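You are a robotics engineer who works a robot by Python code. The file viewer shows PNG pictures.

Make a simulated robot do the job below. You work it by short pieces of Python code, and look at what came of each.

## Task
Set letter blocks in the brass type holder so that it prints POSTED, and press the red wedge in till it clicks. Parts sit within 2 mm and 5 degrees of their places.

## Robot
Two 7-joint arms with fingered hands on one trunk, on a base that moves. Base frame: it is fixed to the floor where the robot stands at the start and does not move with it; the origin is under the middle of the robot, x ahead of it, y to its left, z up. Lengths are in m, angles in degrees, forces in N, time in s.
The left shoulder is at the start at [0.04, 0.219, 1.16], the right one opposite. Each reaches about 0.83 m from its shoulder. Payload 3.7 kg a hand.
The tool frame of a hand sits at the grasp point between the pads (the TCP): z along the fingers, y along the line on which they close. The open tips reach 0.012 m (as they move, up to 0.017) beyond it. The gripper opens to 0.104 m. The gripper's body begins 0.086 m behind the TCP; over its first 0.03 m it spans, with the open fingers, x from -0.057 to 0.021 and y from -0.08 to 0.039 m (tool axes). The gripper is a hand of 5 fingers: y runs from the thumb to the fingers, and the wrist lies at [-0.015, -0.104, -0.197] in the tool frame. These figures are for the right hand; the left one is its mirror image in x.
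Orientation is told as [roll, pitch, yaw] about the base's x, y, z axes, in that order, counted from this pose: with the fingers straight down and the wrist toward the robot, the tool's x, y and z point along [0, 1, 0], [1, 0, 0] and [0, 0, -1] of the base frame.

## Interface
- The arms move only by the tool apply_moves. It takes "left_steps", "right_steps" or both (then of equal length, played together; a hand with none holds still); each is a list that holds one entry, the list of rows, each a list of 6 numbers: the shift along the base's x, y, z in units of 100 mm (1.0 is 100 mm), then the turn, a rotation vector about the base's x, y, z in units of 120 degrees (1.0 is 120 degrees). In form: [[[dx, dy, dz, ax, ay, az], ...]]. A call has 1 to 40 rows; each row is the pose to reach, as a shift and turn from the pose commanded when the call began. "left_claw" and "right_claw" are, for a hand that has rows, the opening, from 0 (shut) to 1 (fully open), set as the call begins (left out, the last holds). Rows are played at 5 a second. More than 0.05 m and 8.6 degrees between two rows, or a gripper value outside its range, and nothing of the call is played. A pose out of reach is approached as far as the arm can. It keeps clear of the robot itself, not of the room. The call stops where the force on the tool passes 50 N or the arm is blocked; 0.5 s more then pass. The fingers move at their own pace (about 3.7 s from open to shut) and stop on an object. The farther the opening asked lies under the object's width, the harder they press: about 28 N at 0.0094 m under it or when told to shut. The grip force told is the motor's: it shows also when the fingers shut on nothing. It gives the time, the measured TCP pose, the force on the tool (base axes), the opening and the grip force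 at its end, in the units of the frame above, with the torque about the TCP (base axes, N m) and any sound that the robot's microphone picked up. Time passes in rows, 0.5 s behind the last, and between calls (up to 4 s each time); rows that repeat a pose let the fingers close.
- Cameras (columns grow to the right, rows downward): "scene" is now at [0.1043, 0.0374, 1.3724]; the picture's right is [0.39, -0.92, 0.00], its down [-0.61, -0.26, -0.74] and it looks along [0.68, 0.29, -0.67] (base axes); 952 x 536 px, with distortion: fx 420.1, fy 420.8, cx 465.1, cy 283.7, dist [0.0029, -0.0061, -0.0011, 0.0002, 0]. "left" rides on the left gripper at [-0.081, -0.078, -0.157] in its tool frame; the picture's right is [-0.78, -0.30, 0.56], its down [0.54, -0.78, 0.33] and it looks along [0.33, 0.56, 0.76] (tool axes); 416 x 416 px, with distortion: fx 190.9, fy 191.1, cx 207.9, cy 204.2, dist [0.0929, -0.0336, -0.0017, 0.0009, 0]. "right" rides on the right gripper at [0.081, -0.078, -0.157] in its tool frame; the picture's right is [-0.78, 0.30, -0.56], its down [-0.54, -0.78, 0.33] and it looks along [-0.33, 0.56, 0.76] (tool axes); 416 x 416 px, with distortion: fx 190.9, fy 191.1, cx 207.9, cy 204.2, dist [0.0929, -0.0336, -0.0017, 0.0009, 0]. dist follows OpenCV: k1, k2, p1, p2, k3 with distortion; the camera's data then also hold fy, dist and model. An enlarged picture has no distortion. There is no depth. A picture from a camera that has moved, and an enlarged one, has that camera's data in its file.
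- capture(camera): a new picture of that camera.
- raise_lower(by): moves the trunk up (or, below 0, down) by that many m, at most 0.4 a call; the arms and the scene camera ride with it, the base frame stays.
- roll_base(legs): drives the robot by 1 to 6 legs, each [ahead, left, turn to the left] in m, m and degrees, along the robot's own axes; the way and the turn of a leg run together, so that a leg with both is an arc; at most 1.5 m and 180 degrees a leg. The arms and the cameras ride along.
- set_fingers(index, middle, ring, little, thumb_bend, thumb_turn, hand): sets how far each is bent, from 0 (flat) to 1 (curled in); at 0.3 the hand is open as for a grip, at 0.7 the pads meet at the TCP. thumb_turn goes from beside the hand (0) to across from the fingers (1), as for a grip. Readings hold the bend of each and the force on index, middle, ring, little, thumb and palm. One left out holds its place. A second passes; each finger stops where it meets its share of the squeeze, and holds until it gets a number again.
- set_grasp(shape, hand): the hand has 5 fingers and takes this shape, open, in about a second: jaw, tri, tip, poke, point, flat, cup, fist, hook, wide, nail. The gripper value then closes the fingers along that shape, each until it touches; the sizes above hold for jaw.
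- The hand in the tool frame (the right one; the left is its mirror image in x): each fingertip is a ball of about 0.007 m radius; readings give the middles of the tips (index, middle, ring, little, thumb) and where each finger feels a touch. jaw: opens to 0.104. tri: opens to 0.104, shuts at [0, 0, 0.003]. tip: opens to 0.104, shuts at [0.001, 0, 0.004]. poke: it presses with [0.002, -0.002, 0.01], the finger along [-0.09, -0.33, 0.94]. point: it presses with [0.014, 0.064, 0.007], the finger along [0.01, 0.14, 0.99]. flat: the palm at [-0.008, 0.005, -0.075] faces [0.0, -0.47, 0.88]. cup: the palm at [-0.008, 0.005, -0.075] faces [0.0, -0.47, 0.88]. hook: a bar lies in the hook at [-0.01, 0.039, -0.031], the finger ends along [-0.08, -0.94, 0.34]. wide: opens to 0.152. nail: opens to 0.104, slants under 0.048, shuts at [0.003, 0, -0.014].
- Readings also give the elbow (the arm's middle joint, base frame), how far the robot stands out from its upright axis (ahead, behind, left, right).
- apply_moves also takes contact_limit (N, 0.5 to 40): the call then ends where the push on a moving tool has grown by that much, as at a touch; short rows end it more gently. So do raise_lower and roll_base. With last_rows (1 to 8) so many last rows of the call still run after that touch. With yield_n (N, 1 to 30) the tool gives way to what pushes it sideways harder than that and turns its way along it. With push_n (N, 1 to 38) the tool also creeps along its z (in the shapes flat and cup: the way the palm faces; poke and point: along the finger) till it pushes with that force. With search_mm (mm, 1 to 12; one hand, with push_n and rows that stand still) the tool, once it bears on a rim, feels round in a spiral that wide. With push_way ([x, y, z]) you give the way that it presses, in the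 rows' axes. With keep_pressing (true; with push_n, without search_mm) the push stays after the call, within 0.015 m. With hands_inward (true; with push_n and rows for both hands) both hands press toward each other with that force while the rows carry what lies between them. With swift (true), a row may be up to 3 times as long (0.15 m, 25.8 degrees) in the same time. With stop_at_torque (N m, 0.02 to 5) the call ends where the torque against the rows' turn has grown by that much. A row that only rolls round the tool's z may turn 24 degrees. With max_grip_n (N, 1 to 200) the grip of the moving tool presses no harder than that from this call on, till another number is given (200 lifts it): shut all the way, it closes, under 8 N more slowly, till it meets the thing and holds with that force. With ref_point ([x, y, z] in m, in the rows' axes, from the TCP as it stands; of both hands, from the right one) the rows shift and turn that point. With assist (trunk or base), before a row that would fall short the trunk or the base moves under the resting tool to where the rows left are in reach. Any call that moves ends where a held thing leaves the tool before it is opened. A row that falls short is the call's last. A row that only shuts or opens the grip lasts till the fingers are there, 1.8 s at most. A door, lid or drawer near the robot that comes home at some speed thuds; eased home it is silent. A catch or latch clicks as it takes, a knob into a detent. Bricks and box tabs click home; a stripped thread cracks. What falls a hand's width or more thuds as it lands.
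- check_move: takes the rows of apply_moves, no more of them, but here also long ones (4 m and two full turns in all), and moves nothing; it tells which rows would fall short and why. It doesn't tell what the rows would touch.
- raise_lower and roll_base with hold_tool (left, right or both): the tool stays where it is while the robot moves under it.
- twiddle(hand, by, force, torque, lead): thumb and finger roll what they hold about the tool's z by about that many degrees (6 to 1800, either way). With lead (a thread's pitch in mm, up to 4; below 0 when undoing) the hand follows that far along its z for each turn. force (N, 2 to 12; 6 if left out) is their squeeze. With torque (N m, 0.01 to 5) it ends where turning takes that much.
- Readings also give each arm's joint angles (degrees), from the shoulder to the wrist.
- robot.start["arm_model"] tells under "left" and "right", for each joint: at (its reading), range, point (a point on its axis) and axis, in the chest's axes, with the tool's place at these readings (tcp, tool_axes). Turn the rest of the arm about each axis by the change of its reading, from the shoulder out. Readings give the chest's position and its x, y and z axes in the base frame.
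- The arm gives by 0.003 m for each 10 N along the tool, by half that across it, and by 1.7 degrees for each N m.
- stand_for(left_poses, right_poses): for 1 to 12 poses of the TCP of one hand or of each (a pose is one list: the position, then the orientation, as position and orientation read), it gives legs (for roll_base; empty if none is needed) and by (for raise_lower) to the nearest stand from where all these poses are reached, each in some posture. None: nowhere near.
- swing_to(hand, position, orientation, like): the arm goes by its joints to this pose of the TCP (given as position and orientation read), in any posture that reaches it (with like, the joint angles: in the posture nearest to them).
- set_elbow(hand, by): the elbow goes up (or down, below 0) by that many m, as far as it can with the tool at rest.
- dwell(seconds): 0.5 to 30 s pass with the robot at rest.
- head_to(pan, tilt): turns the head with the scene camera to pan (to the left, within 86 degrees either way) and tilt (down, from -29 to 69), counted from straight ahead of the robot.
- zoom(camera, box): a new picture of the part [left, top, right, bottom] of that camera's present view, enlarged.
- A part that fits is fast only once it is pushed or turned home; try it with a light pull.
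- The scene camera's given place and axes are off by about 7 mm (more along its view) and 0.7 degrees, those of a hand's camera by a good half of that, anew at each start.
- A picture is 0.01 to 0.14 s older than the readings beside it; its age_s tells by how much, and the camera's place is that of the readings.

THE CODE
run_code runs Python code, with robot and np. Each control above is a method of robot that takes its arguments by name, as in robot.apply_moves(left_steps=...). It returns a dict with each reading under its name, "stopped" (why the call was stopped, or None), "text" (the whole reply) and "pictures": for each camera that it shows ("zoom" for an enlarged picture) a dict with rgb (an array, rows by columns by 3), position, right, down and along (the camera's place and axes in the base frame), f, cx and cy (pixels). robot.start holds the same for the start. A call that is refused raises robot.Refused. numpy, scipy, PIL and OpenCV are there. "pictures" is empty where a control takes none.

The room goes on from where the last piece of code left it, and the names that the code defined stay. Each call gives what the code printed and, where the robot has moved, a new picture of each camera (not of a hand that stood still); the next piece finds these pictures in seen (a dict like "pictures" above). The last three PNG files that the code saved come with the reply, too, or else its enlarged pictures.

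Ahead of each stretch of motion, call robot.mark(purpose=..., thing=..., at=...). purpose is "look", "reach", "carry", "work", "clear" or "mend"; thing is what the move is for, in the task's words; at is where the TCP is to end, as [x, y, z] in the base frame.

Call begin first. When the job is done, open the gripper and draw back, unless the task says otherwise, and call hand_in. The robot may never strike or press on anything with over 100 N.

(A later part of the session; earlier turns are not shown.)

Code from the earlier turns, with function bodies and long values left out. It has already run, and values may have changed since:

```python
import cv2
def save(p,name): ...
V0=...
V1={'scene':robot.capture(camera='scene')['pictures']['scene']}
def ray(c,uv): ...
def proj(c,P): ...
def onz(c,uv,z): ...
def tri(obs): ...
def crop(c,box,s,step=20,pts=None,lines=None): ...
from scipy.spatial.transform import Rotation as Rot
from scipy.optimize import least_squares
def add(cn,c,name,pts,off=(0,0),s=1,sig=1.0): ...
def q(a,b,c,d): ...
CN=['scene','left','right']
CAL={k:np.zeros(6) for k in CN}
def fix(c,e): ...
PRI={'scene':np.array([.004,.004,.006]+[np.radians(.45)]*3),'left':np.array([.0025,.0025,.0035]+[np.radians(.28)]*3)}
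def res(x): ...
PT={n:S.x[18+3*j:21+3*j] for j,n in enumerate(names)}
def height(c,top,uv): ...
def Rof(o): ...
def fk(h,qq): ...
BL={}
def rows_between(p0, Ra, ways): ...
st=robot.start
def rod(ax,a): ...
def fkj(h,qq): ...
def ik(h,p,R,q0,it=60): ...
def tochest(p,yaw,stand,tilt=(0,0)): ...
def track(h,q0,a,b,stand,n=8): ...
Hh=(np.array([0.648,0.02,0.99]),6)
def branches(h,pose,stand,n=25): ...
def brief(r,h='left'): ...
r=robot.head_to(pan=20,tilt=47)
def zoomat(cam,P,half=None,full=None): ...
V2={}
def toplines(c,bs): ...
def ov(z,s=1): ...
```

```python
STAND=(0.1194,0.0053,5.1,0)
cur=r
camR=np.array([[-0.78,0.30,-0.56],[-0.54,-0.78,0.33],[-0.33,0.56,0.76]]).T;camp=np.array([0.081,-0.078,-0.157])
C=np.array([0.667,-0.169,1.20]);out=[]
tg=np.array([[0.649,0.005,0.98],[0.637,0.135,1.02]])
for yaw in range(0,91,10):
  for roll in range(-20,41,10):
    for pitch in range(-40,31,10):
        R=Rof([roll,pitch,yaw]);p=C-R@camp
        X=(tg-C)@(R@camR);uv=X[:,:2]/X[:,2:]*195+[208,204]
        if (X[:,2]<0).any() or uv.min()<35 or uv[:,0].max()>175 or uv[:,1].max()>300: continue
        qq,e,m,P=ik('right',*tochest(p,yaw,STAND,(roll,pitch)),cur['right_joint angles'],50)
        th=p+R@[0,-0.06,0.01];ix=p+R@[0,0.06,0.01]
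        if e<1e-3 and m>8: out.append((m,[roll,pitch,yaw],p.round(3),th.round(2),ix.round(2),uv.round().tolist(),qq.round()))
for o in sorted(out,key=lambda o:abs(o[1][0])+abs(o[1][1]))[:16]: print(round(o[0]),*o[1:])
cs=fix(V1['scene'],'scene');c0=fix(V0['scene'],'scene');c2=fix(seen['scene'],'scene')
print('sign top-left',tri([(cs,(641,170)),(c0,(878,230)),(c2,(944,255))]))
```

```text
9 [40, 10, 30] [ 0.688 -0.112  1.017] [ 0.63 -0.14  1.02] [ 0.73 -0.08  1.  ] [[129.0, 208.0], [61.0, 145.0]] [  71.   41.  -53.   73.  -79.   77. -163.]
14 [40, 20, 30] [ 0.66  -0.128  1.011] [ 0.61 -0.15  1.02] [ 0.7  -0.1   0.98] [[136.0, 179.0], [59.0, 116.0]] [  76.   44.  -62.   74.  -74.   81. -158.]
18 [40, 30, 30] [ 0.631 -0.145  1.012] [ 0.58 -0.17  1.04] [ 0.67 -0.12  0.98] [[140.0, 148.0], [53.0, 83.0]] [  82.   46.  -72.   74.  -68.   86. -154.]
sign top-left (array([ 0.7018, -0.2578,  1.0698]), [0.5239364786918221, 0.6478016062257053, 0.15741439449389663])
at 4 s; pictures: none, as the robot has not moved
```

```python
hp=np.array([[x,y,z] for x in(-0.058,0.024) for y,z in((0.074,0.011),(0.05,-0.06),(-0.08,-0.1),(0.02,-0.12),(-0.14,-0.18),(-0.06,-0.22))]+[[0,-0.068,0.01],[0.081,-0.078,-0.157]])
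sg=np.array([np.array([0.63,-0.264,0.885])*(1-a)+np.array([0.702,-0.258,1.07])*a+np.array([0.024,-0.3,0])*b for a in np.linspace(0,1,10) for b in np.linspace(0,1,16)])
lh=np.array([0.648,0.02,0.99])+(hp*[-1,1,1])@Rof([0,0,6]).T;lh=np.vstack([lh,lh+[0,0,0.04]])
from scipy.spatial.distance import cdist
out=[];cand=[]
for C in [np.array([x,y,z]) for x in(0.60,0.63,0.66) for y in(-0.15,-0.19,-0.23) for z in(1.22,1.26,1.30)]:
 for yaw in range(0,61,10):
  for roll in range(0,41,10):
    for pitch in range(-20,41,10):
        R=Rof([roll,pitch,yaw]);p=C-R@camp
        X=(tg-C)@(R@camR);uv=X[:,:2]/X[:,2:]*200+[208,204]
        if (X[:,2]<0).any() or uv.min()<25 or uv[:,0].max()>175 or uv[:,1].max()>300: continue
        H_=p+hp@R.T;ds=cdist(H_,sg).min();dl=cdist(H_,lh).min()
        if ds<0.07 or dl<0.11: continue
        cand.append((C,yaw,roll,pitch,p,ds,dl,uv))
print(len(cand))
for C,yaw,roll,pitch,p,ds,dl,uv in cand:
        qq,e,m,P=ik('right',*tochest(p,yaw,STAND,(roll,pitch)),[85,40,-70,80,-75,85,-150],25)
        if e<1e-3 and m>10: out.append((m,[roll,pitch,yaw],C,p.round(3),round(ds,2),round(dl,2),uv.round().tolist(),qq.round()))
for o in sorted(out,key=lambda o:(o[2][2]-0.98)/(0.07-o[2][1])-3*o[2][0])[:20]: print(round(o[0]),*o[1:])
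```

```text
226
14 [40, 0, 20] [ 0.63 -0.23  1.26] [ 0.69  -0.167  1.088] 0.08 0.13 [[113.0, 233.0], [52.0, 188.0]] [  75.   55.  -54.   83.  -75.   67. -158.]
28 [40, 10, 10] [ 0.66 -0.23  1.3 ] [ 0.699 -0.184  1.117] 0.08 0.13 [[107.0, 246.0], [35.0, 215.0]] [  87.   54.  -64.   79.  -76.   73. -144.]
12 [40, 0, 20] [ 0.66 -0.23  1.3 ] [ 0.72  -0.167  1.128] 0.1 0.14 [[109.0, 257.0], [51.0, 213.0]] [  83.   49.  -54.   72.  -75.   73. -160.]
17 [40, 10, 20] [ 0.66 -0.23  1.3 ] [ 0.691 -0.177  1.117] 0.08 0.14 [[122.0, 226.0], [62.0, 186.0]] [  86.   51.  -60.   73.  -72.   80. -155.]
32 [40, 10, 10] [ 0.66 -0.19  1.26] [ 0.699 -0.144  1.077] 0.07 0.12 [[112.0, 249.0], [28.0, 214.0]] [  83.   53.  -66.   84.  -79.   67. -140.]
33 [40, 40, 10] [ 0.6  -0.19  1.22] [ 0.543 -0.161  1.038] 0.08 0.13 [[133.0, 109.0], [28.0, 79.0]] [  84.   65.  -73.  103.  -66.   82. -121.]
31 [40, 40, 0] [ 0.6  -0.23  1.26] [ 0.549 -0.191  1.078] 0.09 0.15 [[117.0, 138.0], [29.0, 128.0]] [  89.   70.  -71.  103.  -65.   84. -113.]
26 [40, 40, 10] [ 0.6  -0.23  1.26] [ 0.543 -0.201  1.078] 0.09 0.15 [[127.0, 113.0], [39.0, 87.0]] [  90.   68.  -73.   98.  -62.   89. -125.]
12 [40, -10, 20] [ 0.6  -0.23  1.26] [ 0.687 -0.157  1.104] 0.08 0.12 [[116.0, 252.0], [59.0, 205.0]] [  70.   58.  -49.   91.  -76.   59. -160.]
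21 [40, 40, 20] [ 0.6  -0.23  1.26] [ 0.539 -0.211  1.078] 0.08 0.15 [[142.0, 89.0], [55.0, 47.0]] [  92.   65.  -75.   94.  -59.   94. -135.]
26 [40, 40, 0] [ 0.63 -0.23  1.3 ] [ 0.579 -0.191  1.118] 0.08 0.13 [[130.0, 160.0], [52.0, 152.0]] [  97.   64.  -74.   93.  -63.   89. -115.]
27 [40, 0, 10] [ 0.63 -0.23  1.3 ] [ 0.7   -0.178  1.128] 0.09 0.13 [[104.0, 262.0], [34.0, 228.0]] [  84.   58.  -60.   86.  -79.   65. -145.]
22 [40, 40, 10] [ 0.63 -0.23  1.3 ] [ 0.573 -0.201  1.118] 0.08 0.13 [[137.0, 138.0], [59.0, 117.0]] [  99.   62.  -77.   88.  -60.   93. -126.]
11 [40, -10, 20] [ 0.63 -0.23  1.3 ] [ 0.717 -0.157  1.144] 0.1 0.13 [[108.0, 277.0], [53.0, 230.0]] [  78.   51.  -49.   80.  -77.   65. -161.]
16 [40, 0, 20] [ 0.63 -0.23  1.3 ] [ 0.69  -0.167  1.128] 0.1 0.13 [[123.0, 244.0], [66.0, 202.0]] [  81.   54.  -55.   81.  -74.   71. -156.]
32 [40, 0, 10] [ 0.63 -0.19  1.26] [ 0.7   -0.138  1.088] 0.08 0.11 [[110.0, 264.0], [29.0, 224.0]] [  80.   56.  -63.   91.  -84.   58. -140.]
29 [40, 0, 10] [ 0.66 -0.19  1.3 ] [ 0.73  -0.138  1.128] 0.1 0.12 [[108.0, 290.0], [32.0, 252.0]] [  86.   50.  -63.   80.  -82.   63. -143.]
16 [30, 10, 20] [ 0.66 -0.19  1.3 ] [ 0.701 -0.166  1.113] 0.1 0.13 [[103.0, 220.0], [31.0, 168.0]] [  92.   47.  -67.   72.  -78.   80. -156.]
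26 [40, 40, 0] [ 0.6  -0.23  1.3 ] [ 0.549 -0.191  1.118] 0.11 0.12 [[132.0, 144.0], [54.0, 135.0]] [  96.   68.  -72.  100.  -63.   89. -111.]
16 [30, 40, 10] [ 0.6  -0.23  1.3 ] [ 0.546 -0.231  1.115] 0.1 0.15 [[118.0, 97.0], [25.0, 55.0]] [ 105.   64.  -83.   91.  -61.   99. -132.]
at 4 s; pictures: none, as the robot has not moved
```

```python
from scipy.interpolate import PchipInterpolator
def mkrows(h,ways,vmax=0.04,wmax=7.8,nmin=3):
    """ways: list of (pos, ori or None, [yaw turn override]); smooth path from the measured pose"""
    p0=np.array(cur[h+'_position']);o0=np.array(cur[h+'_orientation'],float);Ra=Rof(o0)
    K=[np.r_[p0,o0]]
    for p,o in ways: K.append(np.r_[p,K[-1][3:] if o is None else o])
    K=np.array(K);d=np.diff(K,axis=0)
    L=np.r_[0,np.cumsum(np.maximum(np.maximum(np.linalg.norm(d[:,:3],axis=1)/vmax,np.linalg.norm(d[:,3:],axis=1)/wmax),1e-6))]
    f=PchipInterpolator(L/L[-1],K)
    for n in range(max(nmin,int(L[-1])),41):
        v=np.minimum(1,np.minimum(np.arange(n)+0.7,np.arange(n)[::-1]+0.5)/2.5);s=np.cumsum(v)/v.sum()
        Q=f(np.r_[0,s]);Rs=[Rof(x[3:]) for x in Q]
        if np.linalg.norm(np.diff(Q[:,:3],axis=0),axis=1).max()<=vmax*1.15 and max(np.degrees(Rot.from_matrix(Rs[i+1]@Rs[i].T).magnitude()) for i in range(n))<=min(8.5,wmax*1.1): break
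    else: raise ValueError('too long')
    return [[[float(v) for v in np.r_[(x[:3]-p0)/0.1,np.degrees(Rot.from_matrix(R@Ra.T).as_rotvec())/120]] for x,R in zip(Q[1:],Rs[1:])]]
def go(h,ways,claw=None,vmax=0.04,nmin=3,check=True,hold=0,**kw):
    global cur
    rows=mkrows(h,ways,vmax,nmin=nmin);rows[0]+=[rows[0][-1]]*hold
    if check:
        t=robot.check_move(**{h+'_steps':rows})['text']
        if 'every row is in reach' not in t: raise RuntimeError(t)
    if claw is not None: kw[h+'_claw']=claw
    cur=robot.apply_moves(**{h+'_steps':rows},**kw);return cur
o=[40,10,15];p=np.array([0.66,-0.195,1.268])-Rof(o)@camp
qq,e,m,P=ik('right',*tochest(p,o[2],STAND,o[:2]),cur['right_joint angles']);print(p,qq,(P@rod([0,0,1],np.radians(5.1)).T+[0.12,0.005,1.159]).round(2))
robot.mark(purpose='clear',thing='brass type holder',at=[float(v) for v in p])
r=go('right',[(p,o)]);brief(r,'right');print(r['right_elbow'])
```

```text
[ 0.6952 -0.1453  1.0847] [  83.2569   51.0542  -63.3736   80.1016  -76.4131   70.7453 -146.1389] [[ 0.17 -0.14  1.16]
 [ 0.18 -0.21  1.16]
 [ 0.24 -0.28  1.15]
 [ 0.41 -0.43  1.14]
 [ 0.5  -0.4   1.17]
 [ 0.66 -0.3   1.24]
 [ 0.67 -0.27  1.2 ]]
t 7.2 stopped None
  position [0.6953, -0.1487, 1.0863]
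  orientation [39.9, 10.0, 15.0]
  contact_force [0.1, -0.3, -1.1]
  torque [0.01, -0.03, 0.02]
  width 0.1038
  grip_force 0.0
  finger forces [0.0, 0.0, 0.1, 0.0, 0.0, 0.0]
  fingertips [[0.0057, 0.0581, 0.0032], [-0.0109, 0.0595, 0.0039], [-0.0282, 0.0593, 0.0006], [-0.0429, 0.0576, -0.0193], [0.0002, -0.0584, 0.0025]]
  joint angles [82.2, 51.6, -61.3, 80.9, -77.0, 71.7, -146.0]
 * right joints allow a turn about the tool's z of [100.0, -20.0]
[0.4071, -0.4288, 1.1431]
at 7 s; pictures: scene, right
```

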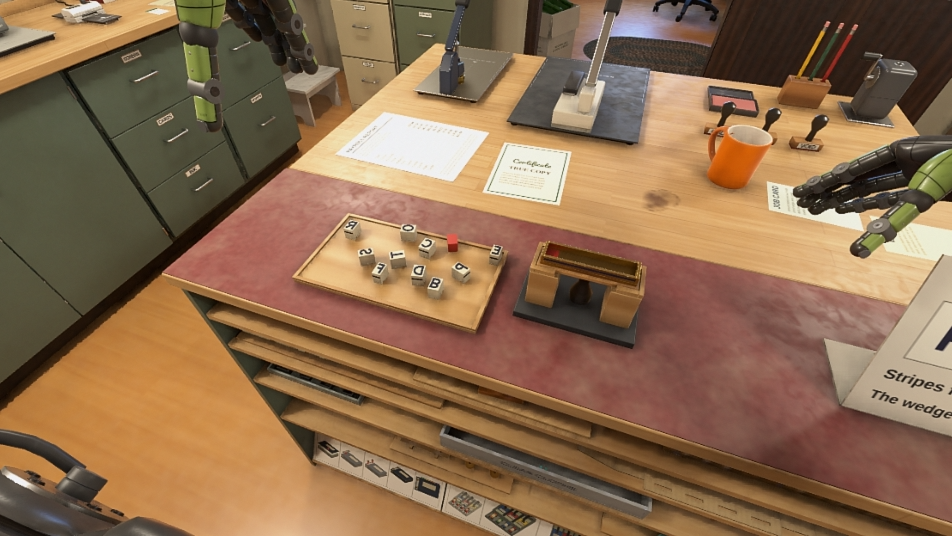

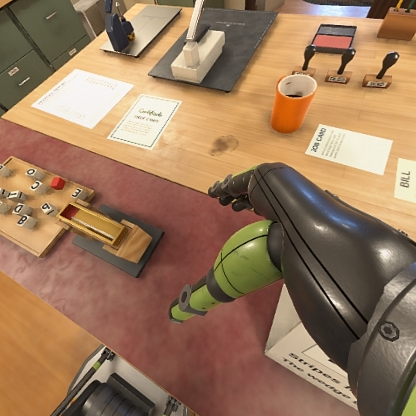

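```python
V3={'r_h':zoomat('right',BL['H'][0],40),'r_t':zoomat('right',[0.63,0.29,0.91],40)}
print(robot.capture(camera='right').keys())
pP=[0.617,0.2465,1.06]
robot.mark(purpose='reach',thing='letter block P',at=[0.617,0.2465,0.914])
r=robot.set_grasp(shape='tip',hand='left')
qq,e,m,P=ik('left',*tochest(pP,75,STAND),[104,28,-118,100,75,-95,140]);print(qq,e,m)
cur=robot.swing_to(hand='left',position=pP,orientation=[0,0,75],like=[float(v) for v in qq]);brief(cur)
```

```text
dict_keys(['stopped', 'text', 'taken', 'pictures'])
[ 124.6366   23.4733 -121.5797   91.6947   92.3632  -97.4978  126.8783] 3.1446481428030736e-16 17.502163164571826
t 13.2 stopped None
  position [0.6182, 0.2454, 1.0598]
  orientation [0.1, -0.2, 74.7]
  contact_force [0.3, 0.7, 0.0]
  torque [0.0, 0.0, 0.0]
  width 0.104
  grip_force 0.3
  finger forces [0.0, 0.0, 0.1, 0.2, 0.0, 0.0]
  fingertips [[-0.0014, 0.0576, 0.0027], [0.0097, -0.0041, -0.0464], [0.0252, -0.0073, -0.0548], [0.0356, -0.0093, -0.062], [0.0001, -0.0602, 0.002]]
  joint angles [126.7, 22.5, -123.9, 92.4, 94.2, -95.9, 127.3]
at 13 s; pictures: scene, left, 095_zoom.png, 097_zoom.png
```

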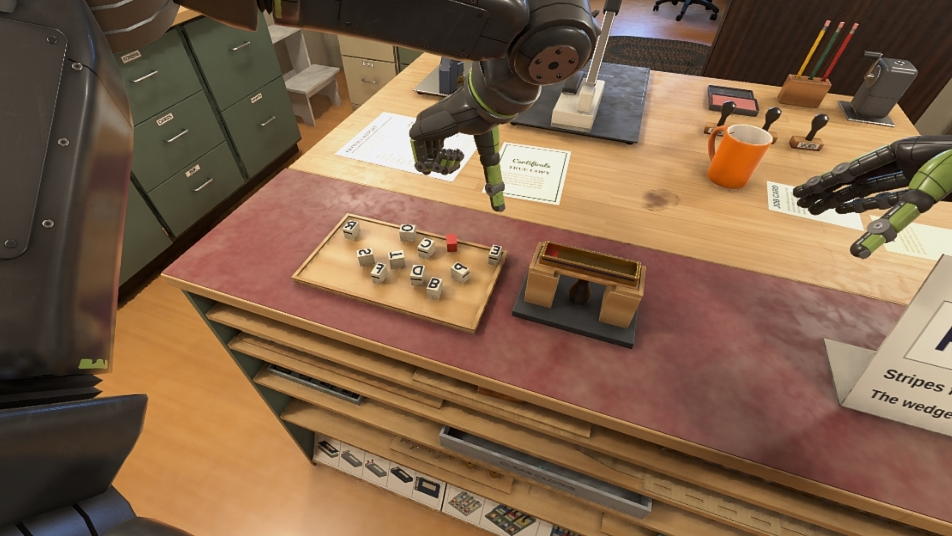

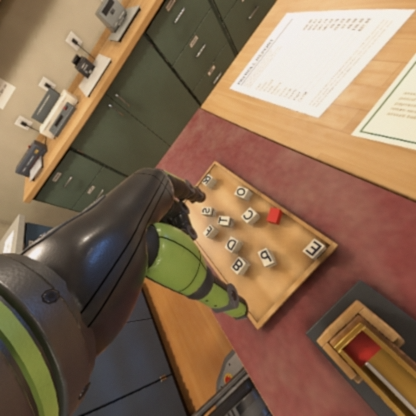

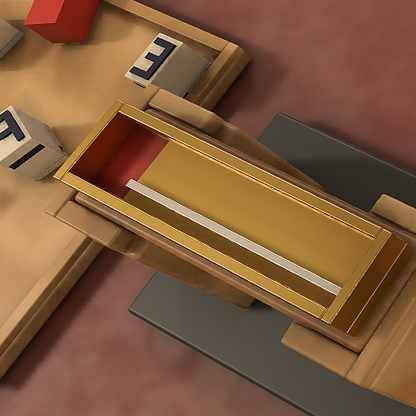

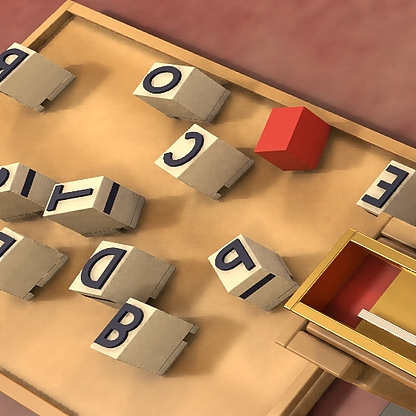

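```python
from scipy.ndimage import map_coordinates,gaussian_filter
V4={'l_a':zoomat('left',[0.61,0.27,0.91]),'l_b':zoomat('left',[0.63,0.35,0.91]),'l_c':zoomat('left',[0.675,0.25,0.91]),'l_h':zoomat('left',[0.639,0.11,0.98],45)}
VIEWS=[] # (cam, pic, group, objects)
def addv(cam,pic,g,objs): VIEWS.append((cam,pic,cam+g,objs))
AB='POSTEDW'
addv('scene',V0['t1'],'0',AB);addv('scene',V0['holder'],'0','H');addv('scene',V1['tray'],'1',AB)
for k,o in (('r_a',AB),('r_b',AB),('r_h','H')): addv('right',V1[k],'1',o)
addv('left',V1['l_a'],'1',AB);addv('left',V1['l_h'],'1','H')
for V,g in ((V2,'2'),(V3,'3'),(V4,'4')):
    for k,z in V.items(): addv(z['cam'],z,g,'H' if k.endswith('_h') else AB)
# object params: x,y,z(top),yaw,depth,width
OB={}
for b in 'POSTEDWH':
    FL,FR,BR,B_=[PT[b+k] for k in ['FL','FR','BR','BL']]
    OB[b]=np.r_[BL[b][0],np.radians(BL[b][1]),np.linalg.norm(B_+BR-FL-FR)/2,np.linalg.norm(FL+B_-FR-BR)/2]
SG=np.array([[-1,1],[-1,-1],[1,-1],[1,1]])
def rect(o):
    c,s=np.cos(o[3]),np.sin(o[3]);L=SG*o[4:6]/2
    return np.c_[o[0]+c*L[:,0]-s*L[:,1],o[1]+s*L[:,0]+c*L[:,1],np.full(4,o[2])]
def sm(pic):
    if 'sm' not in pic: pic['sm']=gaussian_filter(pic['rgb'].astype(float),(0.7,0.7,0))
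    return pic['sm']
def profile(pic,a,b,ts,offs):
    d=(b-a);n=np.array([-d[1],d[0]])/np.linalg.norm(d)
    pts=a+ts[:,None,None]*d+offs[None,:,None]*n
    h,w=pic['rgb'].shape[:2]
    ok=(pts[...,0].min(1)>1)&(pts[...,0].max(1)<w-2)&(pts[...,1].min(1)>1)&(pts[...,1].max(1)<h-2)
    if ok.sum()<len(ts)*0.7: return None,n,None
    pts=pts[ok];im=sm(pic)
    return np.stack([map_coordinates(im[...,k],[pts[...,1],pts[...,0]],order=1).mean(0) for k in range(3)],1),n,ts[ok].mean()
def findedge(pic,a,b,t0,t1,rad):
    offs=np.arange(-rad-.5,rad+.51,0.25);pr,n,tm=profile(pic,a,b,np.linspace(t0,t1,12),offs)
    if pr is None: return None
    g=np.linalg.norm(pr[4:]-pr[:-4],axis=1);o=offs[2:-2];i=g.argmax()
    if i==0 or i==len(g)-1 or g[i]<4: return None
    j0,j1=max(0,i-4),min(len(g),i+5);w=np.maximum(g[j0:j1]-0.7*g[i],0)
    return a+tm*(b-a)+n*(w@o[j0:j1]/w.sum()),g[i]
def bestshift(pic,polys,rad):
    im=sm(pic);gy,gx=np.gradient(im,axis=(0,1));P=[];N=[]
    for p in polys:
        for i in range(4):
            a,b=p[i],p[(i+1)%4];d=b-a;n=np.array([-d[1],d[0]])/np.linalg.norm(d)
            for t in np.linspace(.05,.95,14): P.append(a+t*d);N.append(n)
    P=np.array(P);N=np.array(N);h,w=im.shape[:2]
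    ok=(P[:,0]>rad+1)&(P[:,0]<w-rad-2)&(P[:,1]>rad+1)&(P[:,1]<h-rad-2);P=P[ok].round().astype(int);N=N[ok]
    if len(P)<8: return np.zeros(2)
    best=max(((np.minimum(np.linalg.norm(gx[P[:,1]+j,P[:,0]+i]*N[:,:1]+gy[P[:,1]+j,P[:,0]+i]*N[:,1:],axis=1),30)**.7).sum(),i,j) for i in range(-rad,rad+1) for j in range(-rad,rad+1))
    return np.array(best[1:],float)
GE={}
def camof(v): return fix(v[1],CAL[v[0]]+GE.get(v[2],np.zeros(6)))
def measure(rad,srad):
    M=[]
    for vi,v in enumerate(VIEWS):
        c=camof(v);polys={b:proj(c,rect(OB[b])) for b in v[3]}
        sh=bestshift(v[1],polys.values(),srad) if srad else 0
        m=[]
        for b,p in polys.items():
            p=p+sh
            for i in range(4):
                ns=5 if (b=='H' and i%2==0) else 2
                e=np.linspace(.08,.92,ns+1)
                for k in range(ns):
                    f=findedge(v[1],p[i],p[(i+1)%4],e[k],e[k+1],rad)
                    if f: m.append(('POSTEDWH'.index(b)*4+i,'POSTEDWH'.index(b)*4+(i+1)%4,*f[0]))
        M.append(np.array(m))
    return M
def unpack(x):
    ob={}
    for i,b in enumerate('POSTED'): ob[b]=np.r_[x[4*i:4*i+2],x[24],x[4*i+2],x[25],x[4*i+3]]
    ob['W']=x[26:32];ob['H']=x[32:38];return ob
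def ba(M,extra=None):
    global OB
    groups=sorted({v[2] for v in VIEWS})
    x0=np.r_[np.concatenate([OB[b][[0,1,3,5]] for b in 'POSTED']),np.mean([OB[b][[2,4]] for b in 'POSTED'],0),OB['W'],OB['H'],np.concatenate([CAL[k] for k in CN]),np.concatenate([GE.get(g,np.zeros(6)) for g in groups])]
    gs=np.concatenate([np.array([.0005]*3+[np.radians(.08)]*3)*(np.array([2,2,1.5,1.2,1.2,1.2]) if g[-1] in '01' and not g[-2].isdigit() else 1) for g in groups])
    def res(x):
        ob=unpack(x);C=np.vstack([rect(ob[b]) for b in 'POSTEDWH']);r=[]
        for v,m in zip(VIEWS,M):
            if not len(m): continue
            i=38+6*CN.index(v[0]);j=56+6*groups.index(v[2])
            p=proj(fix(v[1],x[i:i+6]+x[j:j+6]),C);a=p[m[:,0].astype(int)];d=p[m[:,1].astype(int)]-a;e=m[:,2:]-a
            e=(d[:,0]*e[:,1]-d[:,1]*e[:,0])/np.linalg.norm(d,axis=1)/0.6
            r.append(np.sign(e)*np.sqrt(np.log1p(e*e)))
        return np.concatenate([x[38:56]/np.concatenate([PRI[k] for k in CN]),x[56:]/gs]+r+([extra(x,ob)] if extra else []))
    S=least_squares(res,x0,x_scale=0.001,max_nfev=25);x=S.x;OB=unpack(x)
    for i,k in enumerate(CN): CAL[k]=x[38+6*i:44+6*i]
    for i,g in enumerate(groups): GE[g]=x[56+6*i:62+6*i]
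    sd=np.sqrt(np.diag(np.linalg.inv(S.jac.T@S.jac)))
    print('n',len(S.fun),'rms',np.sqrt(np.mean(S.fun[18+len(gs):]**2)),'grp rms',np.sqrt(np.mean(S.fun[18:18+len(gs)]**2)),'sd P',sd[[0,1,24]]*1000,'sd H',sd[32:35]*1000)
def showob():
    for b,o in OB.items(): print(b,o[:3],round(np.degrees(o[3]),1),(o[4:]*1000).round(2))
    for k in CN: print(k,CAL[k][:3]*1000,np.degrees(CAL[k][3:]))
ba(measure(3,12));ba(measure(2.5,0));ba(measure(2,0));showob()
def ov2(v,s=1):
    c=camof(v);L=[]
    for b in v[3]:
        p=proj(c,rect(OB[b]));L+=[(p[i],p[(i+1)%4]) for i in range(4)]
    h,w=v[1]['rgb'].shape[:2];return crop(v[1],(0,0,w,h),s,0,lines=L)
hv=[ov2(v) for v in VIEWS if v[0]!='scene'][-12:]
save(np.vstack([np.hstack(hv[i:i+4]) for i in (0,4,8)]),'a.png')
```

```text
n 648 rms 0.8179075103596969 grp rms 0.4014923616087608 sd P [0.7793 0.7253 1.1373] sd H [0.8749 0.9368 1.1119]
n 693 rms 0.5007901998008554 grp rms 0.3953932940766127 sd P [0.7454 0.7038 1.0695] sd H [0.8311 0.9108 1.0544]
n 690 rms 0.4202083043150253 grp rms 0.39354131709506546 sd P [0.7419 0.7017 1.0631] sd H [0.826  0.9087 1.0519]
P [0.62   0.2478 0.9108] 75.3 [24.   14.64]
O [0.6675 0.3683 0.9108] -71.0 [24.   19.13]
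S [0.5881 0.3989 0.9108] 131.4 [24.   14.88]
T [0.6043 0.3512 0.9108] 128.4 [24.   17.01]
E [0.6801 0.2138 0.9108] 5.9 [24.   15.01]
D [0.5884 0.3036 0.9108] 17.8 [24. 18.]
W [0.677  0.2902 0.909 ] 30.6 [24.21 16.2 ]
H [0.6482 0.0693 0.9789] 5.2 [ 32.37 126.44]
scene [-6.095   0.8824 -1.4821] [-0.2668 -0.1635 -0.1992]
left [-4.2425 -2.3477 -3.8904] [-0.2238 -0.3701 -0.278 ]
right [3.1303 1.4617 6.3886] [-0.1448  0.401   0.0926]
at 13 s; pictures: a.png
```

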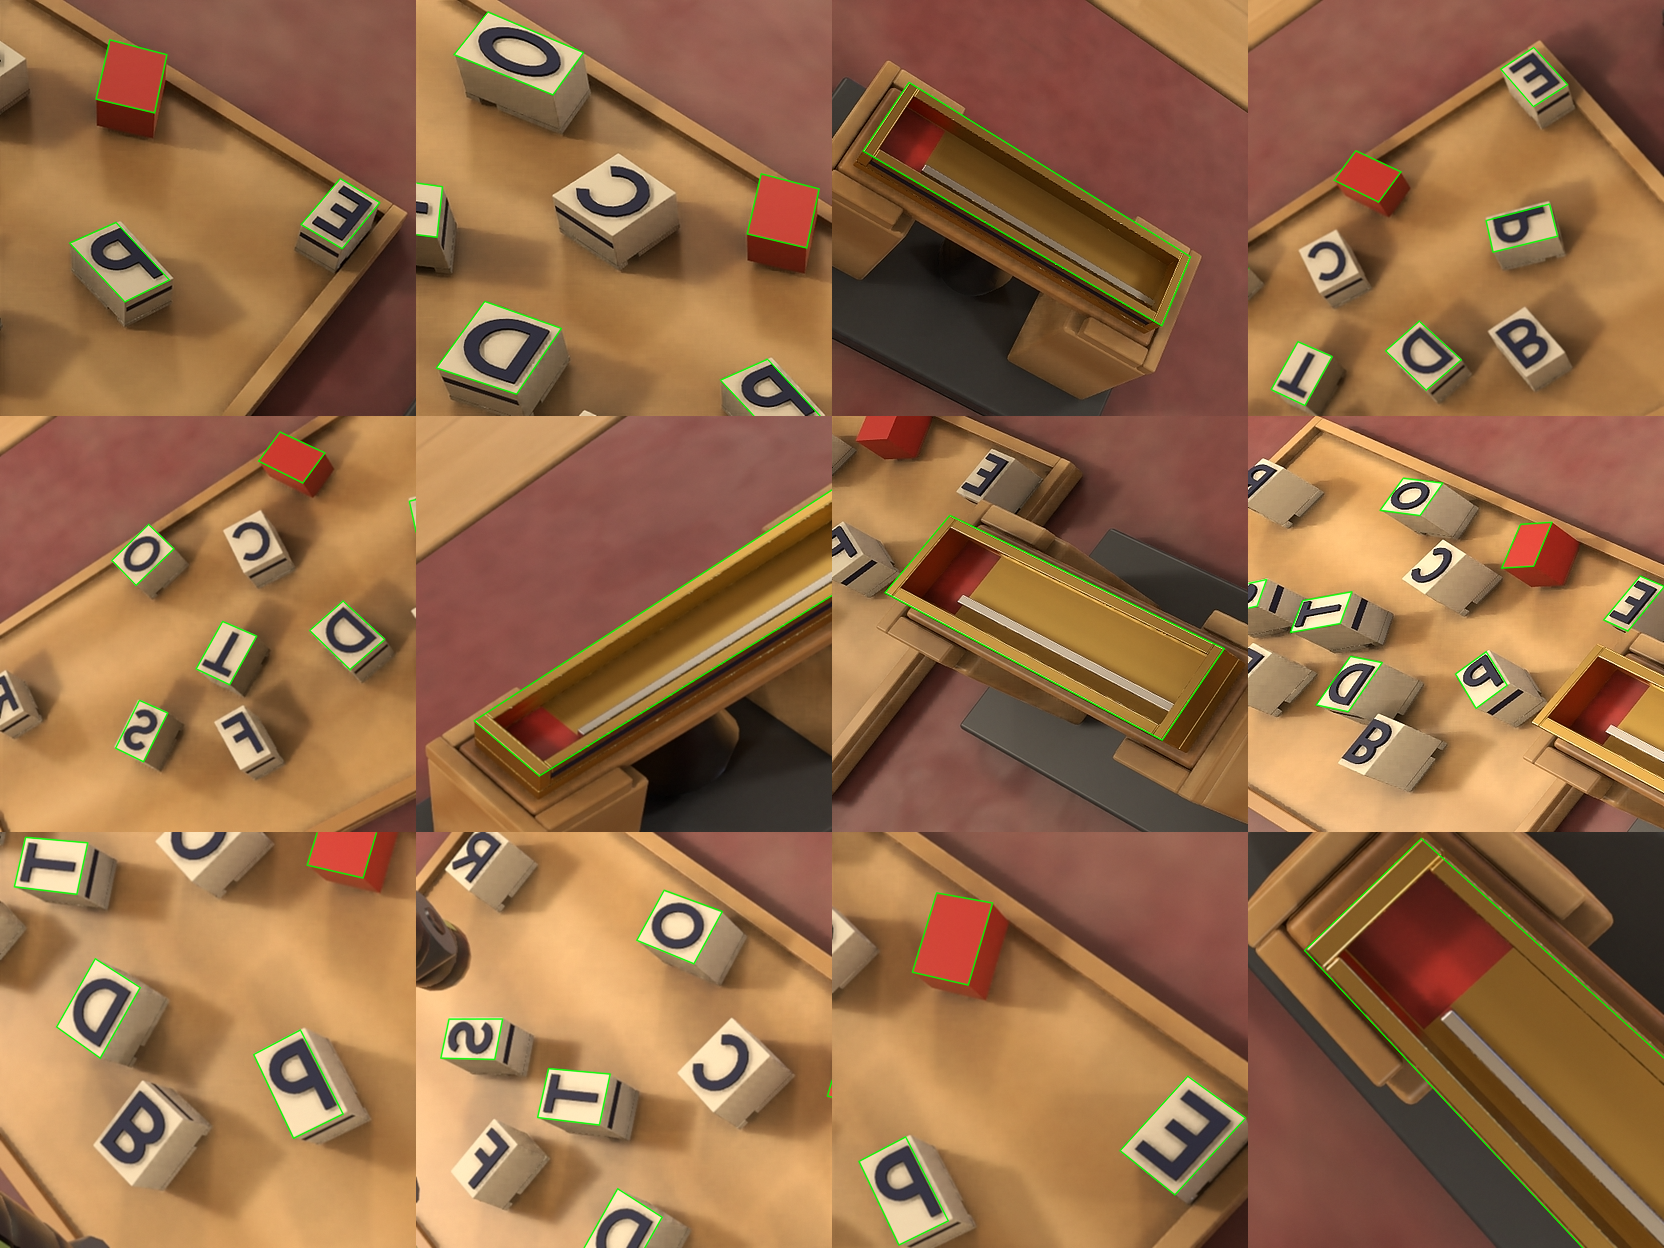

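```python
o=OB['P'];dw=0.016-o[5];o[:2]+=-dw/2*np.array([-np.sin(o[3]),np.cos(o[3])]);o[5]=0.016
ba(measure(1.8,0));ba(measure(1.8,0));showob()
def HF(u,v,w=0): # holder frame mm: u across (away from robot), v along (to the left), w above rim
    o=OB['H'];c,s=np.cos(o[3]),np.sin(o[3]);u,v,w=np.broadcast_arrays(u,v,w)
    return np.stack([o[0]+(c*u-s*v)/1e3,o[1]+(s*u+c*v)/1e3,o[2]+w/1e3],-1)
def toH(P):
    o=OB['H'];return (np.array(P)-o[:3])@rod([0,0,1],o[3])*1000
def rectify(c,w=0,vr=(70,-70),ur=(22,-22),s=10):
    v=np.arange(vr[0],vr[1],-1/s);u=np.arange(ur[0],ur[1],-1/s);V,U=np.meshgrid(v,u)
    p=proj(c,HF(U.ravel(),V.ravel(),w)).reshape(*U.shape,2).astype(np.float32)
    o=cv2.remap(np.ascontiguousarray(c['rgb']),p[...,0],p[...,1],cv2.INTER_CUBIC)
    for t in range(-70,71,10):
        x=int((vr[0]-t)*s);cv2.line(o,(x,0),(x,10),(0,255,255));cv2.putText(o,str(t),(x+2,22),0,.4,(0,255,255))
    for t in range(-20,21,10):
        y=int((ur[0]-t)*s);cv2.line(o,(0,y),(10,y),(0,255,255));cv2.putText(o,str(t),(12,y+4),0,.4,(0,255,255))
    return o
def vof(pic): return [v for v in VIEWS if v[1] is pic][0]
save(np.vstack([rectify(camof(vof(p))) for p in (V2['s_h'],V3['r_h'],V4['l_h'])]),'a.png')
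c=camof(vof(V2['s_h']))
def onplane(c,uv,P0,n):
    o,d=ray(c,uv);return o+d*((P0-o)@n)/(d@n)
nU=HF(1000,0)-HF(0,0)
for uv in [(562,342),(981,441),(1243,503)]: print('floor/back wall',toH(onplane(c,(140+uv[0]/2.4,100+uv[1]/2.4),HF(12.5,0),nU)))
for uv in [(95,443),(1480,782),(640,574)]: print('front seam',toH(onplane(c,(140+uv[0]/2.4,100+uv[1]/2.4),HF(-16.2,0),nU)))
save(np.hstack([crop(V2['s_t'],(540,135,640,270),6,20),crop(V2['s_t'],(195,230,330,365),6,20)]),'b.png')
save(np.hstack([crop(V3['r_t'],(245,95,345,185),8,20),crop(V4['l_c'],(70,50,190,170),6,20)]),'c.png')
```

```text
n 696 rms 0.4018763864301272 grp rms 0.3979651453956048 sd P [0.7422 0.701  1.0592] sd H [0.8267 0.9076 1.0492]
n 694 rms 0.3928735090257479 grp rms 0.4010546562015479 sd P [0.7426 0.7019 1.0584] sd H [0.8275 0.9089 1.0493]
P [0.6205 0.2477 0.9107] 75.3 [24.01 15.97]
O [0.6674 0.3684 0.9107] -71.0 [24.01 19.12]
S [0.588  0.3989 0.9107] 131.1 [24.01 14.75]
T [0.6042 0.3513 0.9107] 128.4 [24.01 17.01]
E [0.68   0.2138 0.9107] 5.9 [24.01 15.02]
D [0.5882 0.3037 0.9107] 17.8 [24.01 18.01]
W [0.6769 0.2902 0.9089] 30.5 [24.21 16.21]
H [0.6483 0.0693 0.9788] 5.2 [ 32.37 126.54]
scene [-6.1145  0.6094 -1.8714] [-0.2977 -0.1635 -0.2049]
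left [-4.9686 -2.2324 -3.9058] [-0.2237 -0.2872 -0.2823]
right [3.4683 1.1931 6.3321] [-0.1799  0.3696  0.0677]
floor/back wall [12.5    24.1947 -9.4271]
floor/back wall [ 12.5    -15.3222  -9.452 ]
floor/back wall [ 12.5    -39.4069  -9.4786]
front seam [-16.2     63.108   -9.6645]
front seam [-16.2    -63.0849  -9.784 ]
front seam [-16.2     11.9181  -9.4184]
at 13 s; pictures: a.png, b.png, c.png
```

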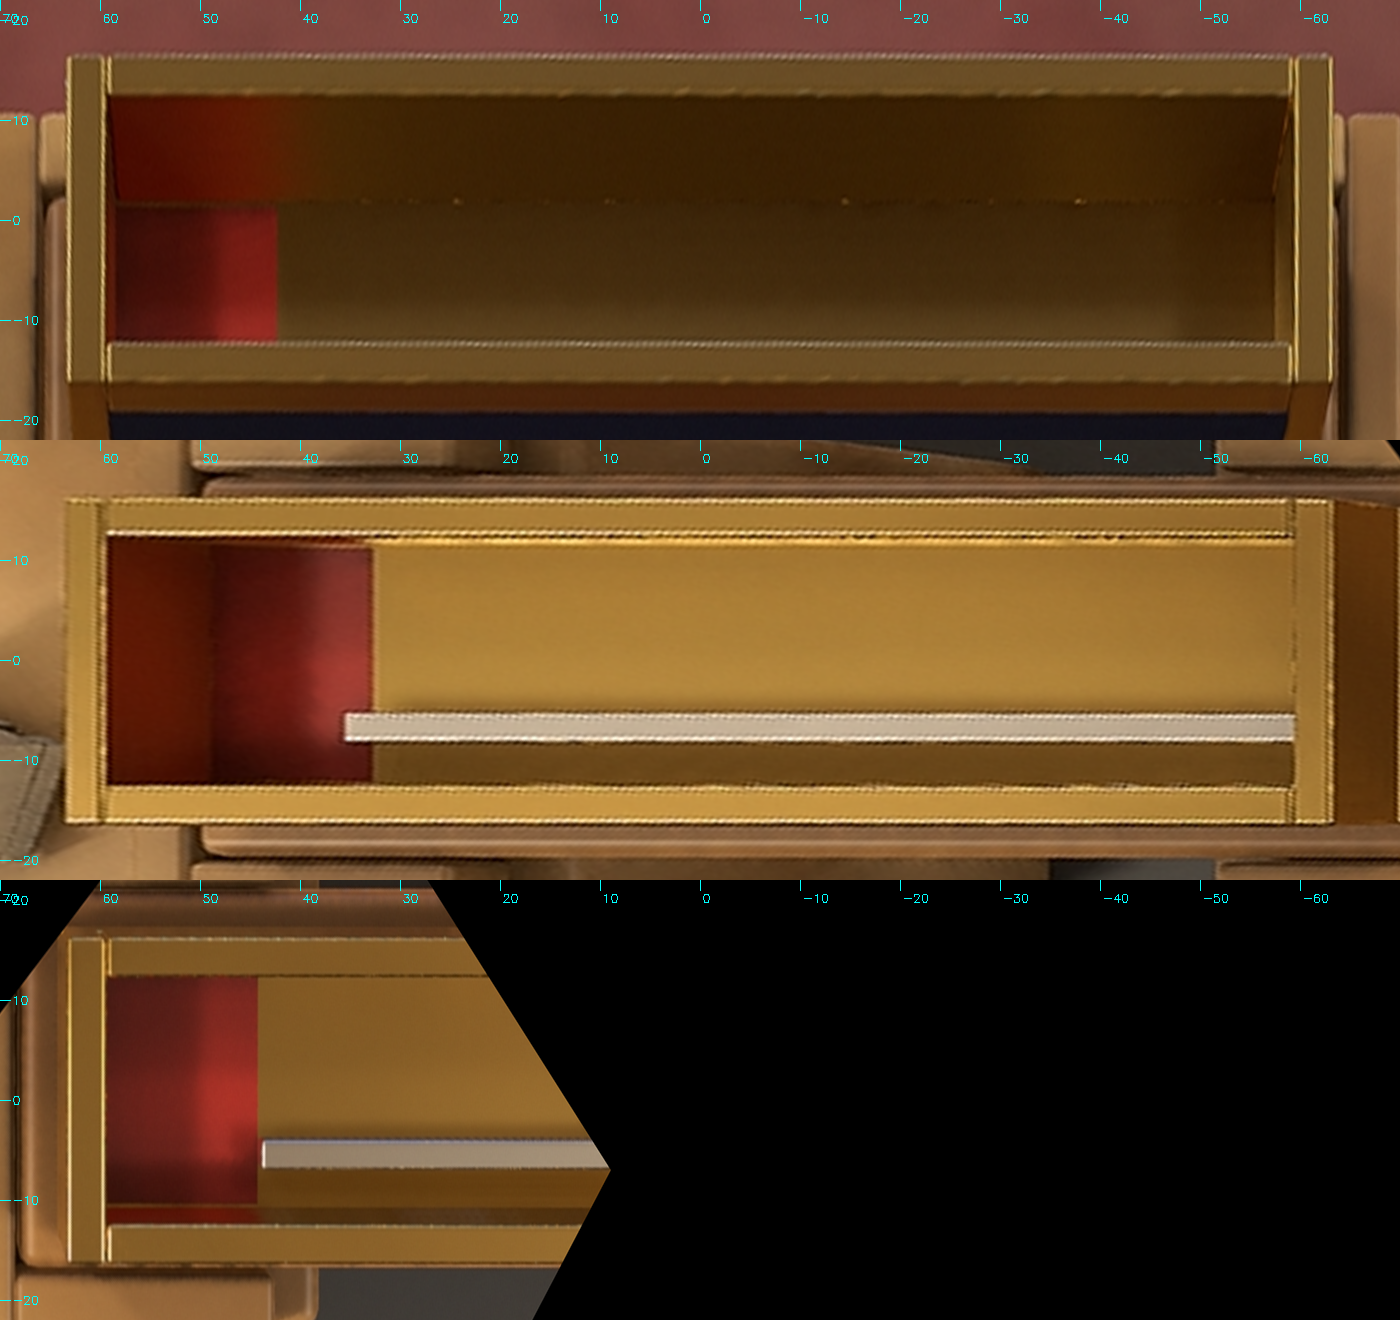

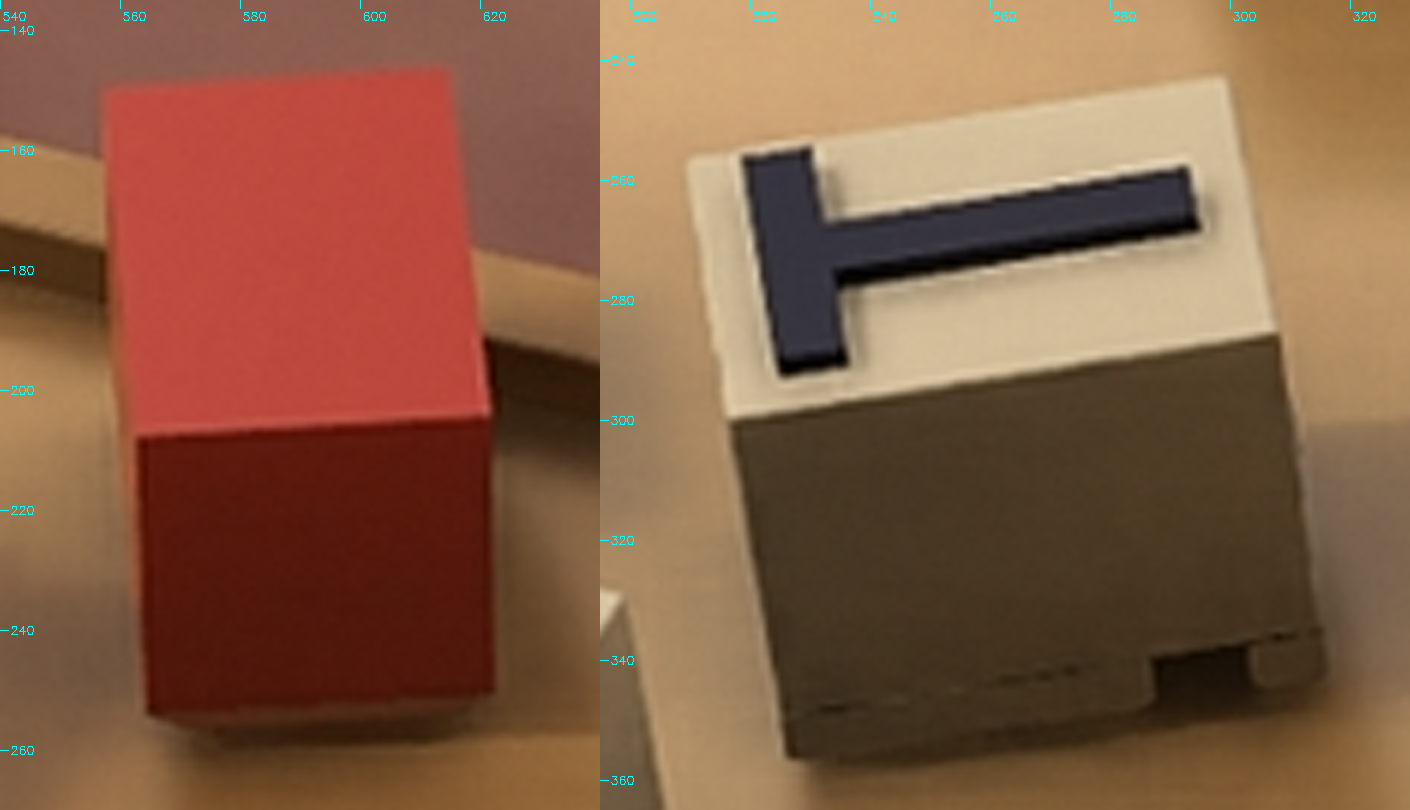

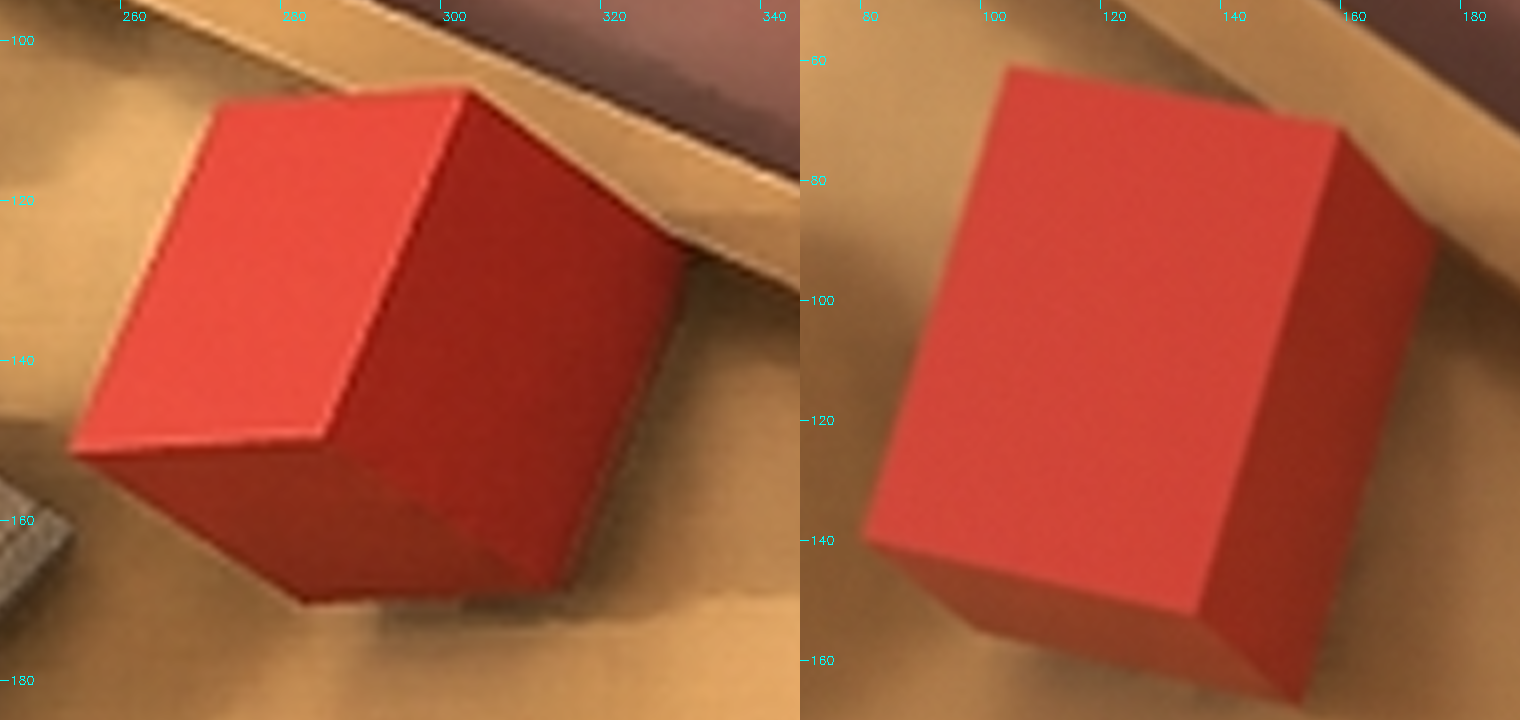

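```python
robot.mark(purpose='reach',thing='letter block P',at=[0.6205,0.2477,0.914])
r=go('left',[([0.6205,0.2477,0.94],[0,0,75.3])],claw=0.34,vmax=0.015);brief(r)
V5={'l_a':zoomat('left',OB['P'][:3],45),'s_t':zoomat('scene',[0.63,0.28,0.92]),'r_t':zoomat('right',[0.62,0.26,0.92])}
save(np.hstack([ov2(('left',V5['l_a'],'x',AB),2),ov2(('right',V5['r_t'],'x',AB),2)]),'a.png');save(ov2(('scene',V5['s_t'],'x',AB),1.5),'b.png')
```

```text
t 16.4 stopped None
  position [0.6188, 0.2485, 0.9405]
  orientation [0.0, 0.2, 75.8]
  contact_force [-0.7, 0.1, -0.5]
  torque [-0.01, 0.03, -0.01]
  width 0.0348
  grip_force 0.1
  finger forces [0.1, 0.0, 0.1, 0.0, 0.0, 0.0]
  fingertips [[0.0001, 0.0237, 0.0041], [0.0097, -0.0041, -0.0464], [0.025, -0.0068, -0.0556], [0.0373, -0.0076, -0.0618], [0.0001, -0.0252, 0.0038]]
  joint angles [112.4, 23.0, -125.6, 94.8, 83.7, -89.7, 137.7]
 * left joints allow a turn about the tool's z of [100.0, -70.0]
at 16 s; pictures: scene, left, a.png, b.png
```

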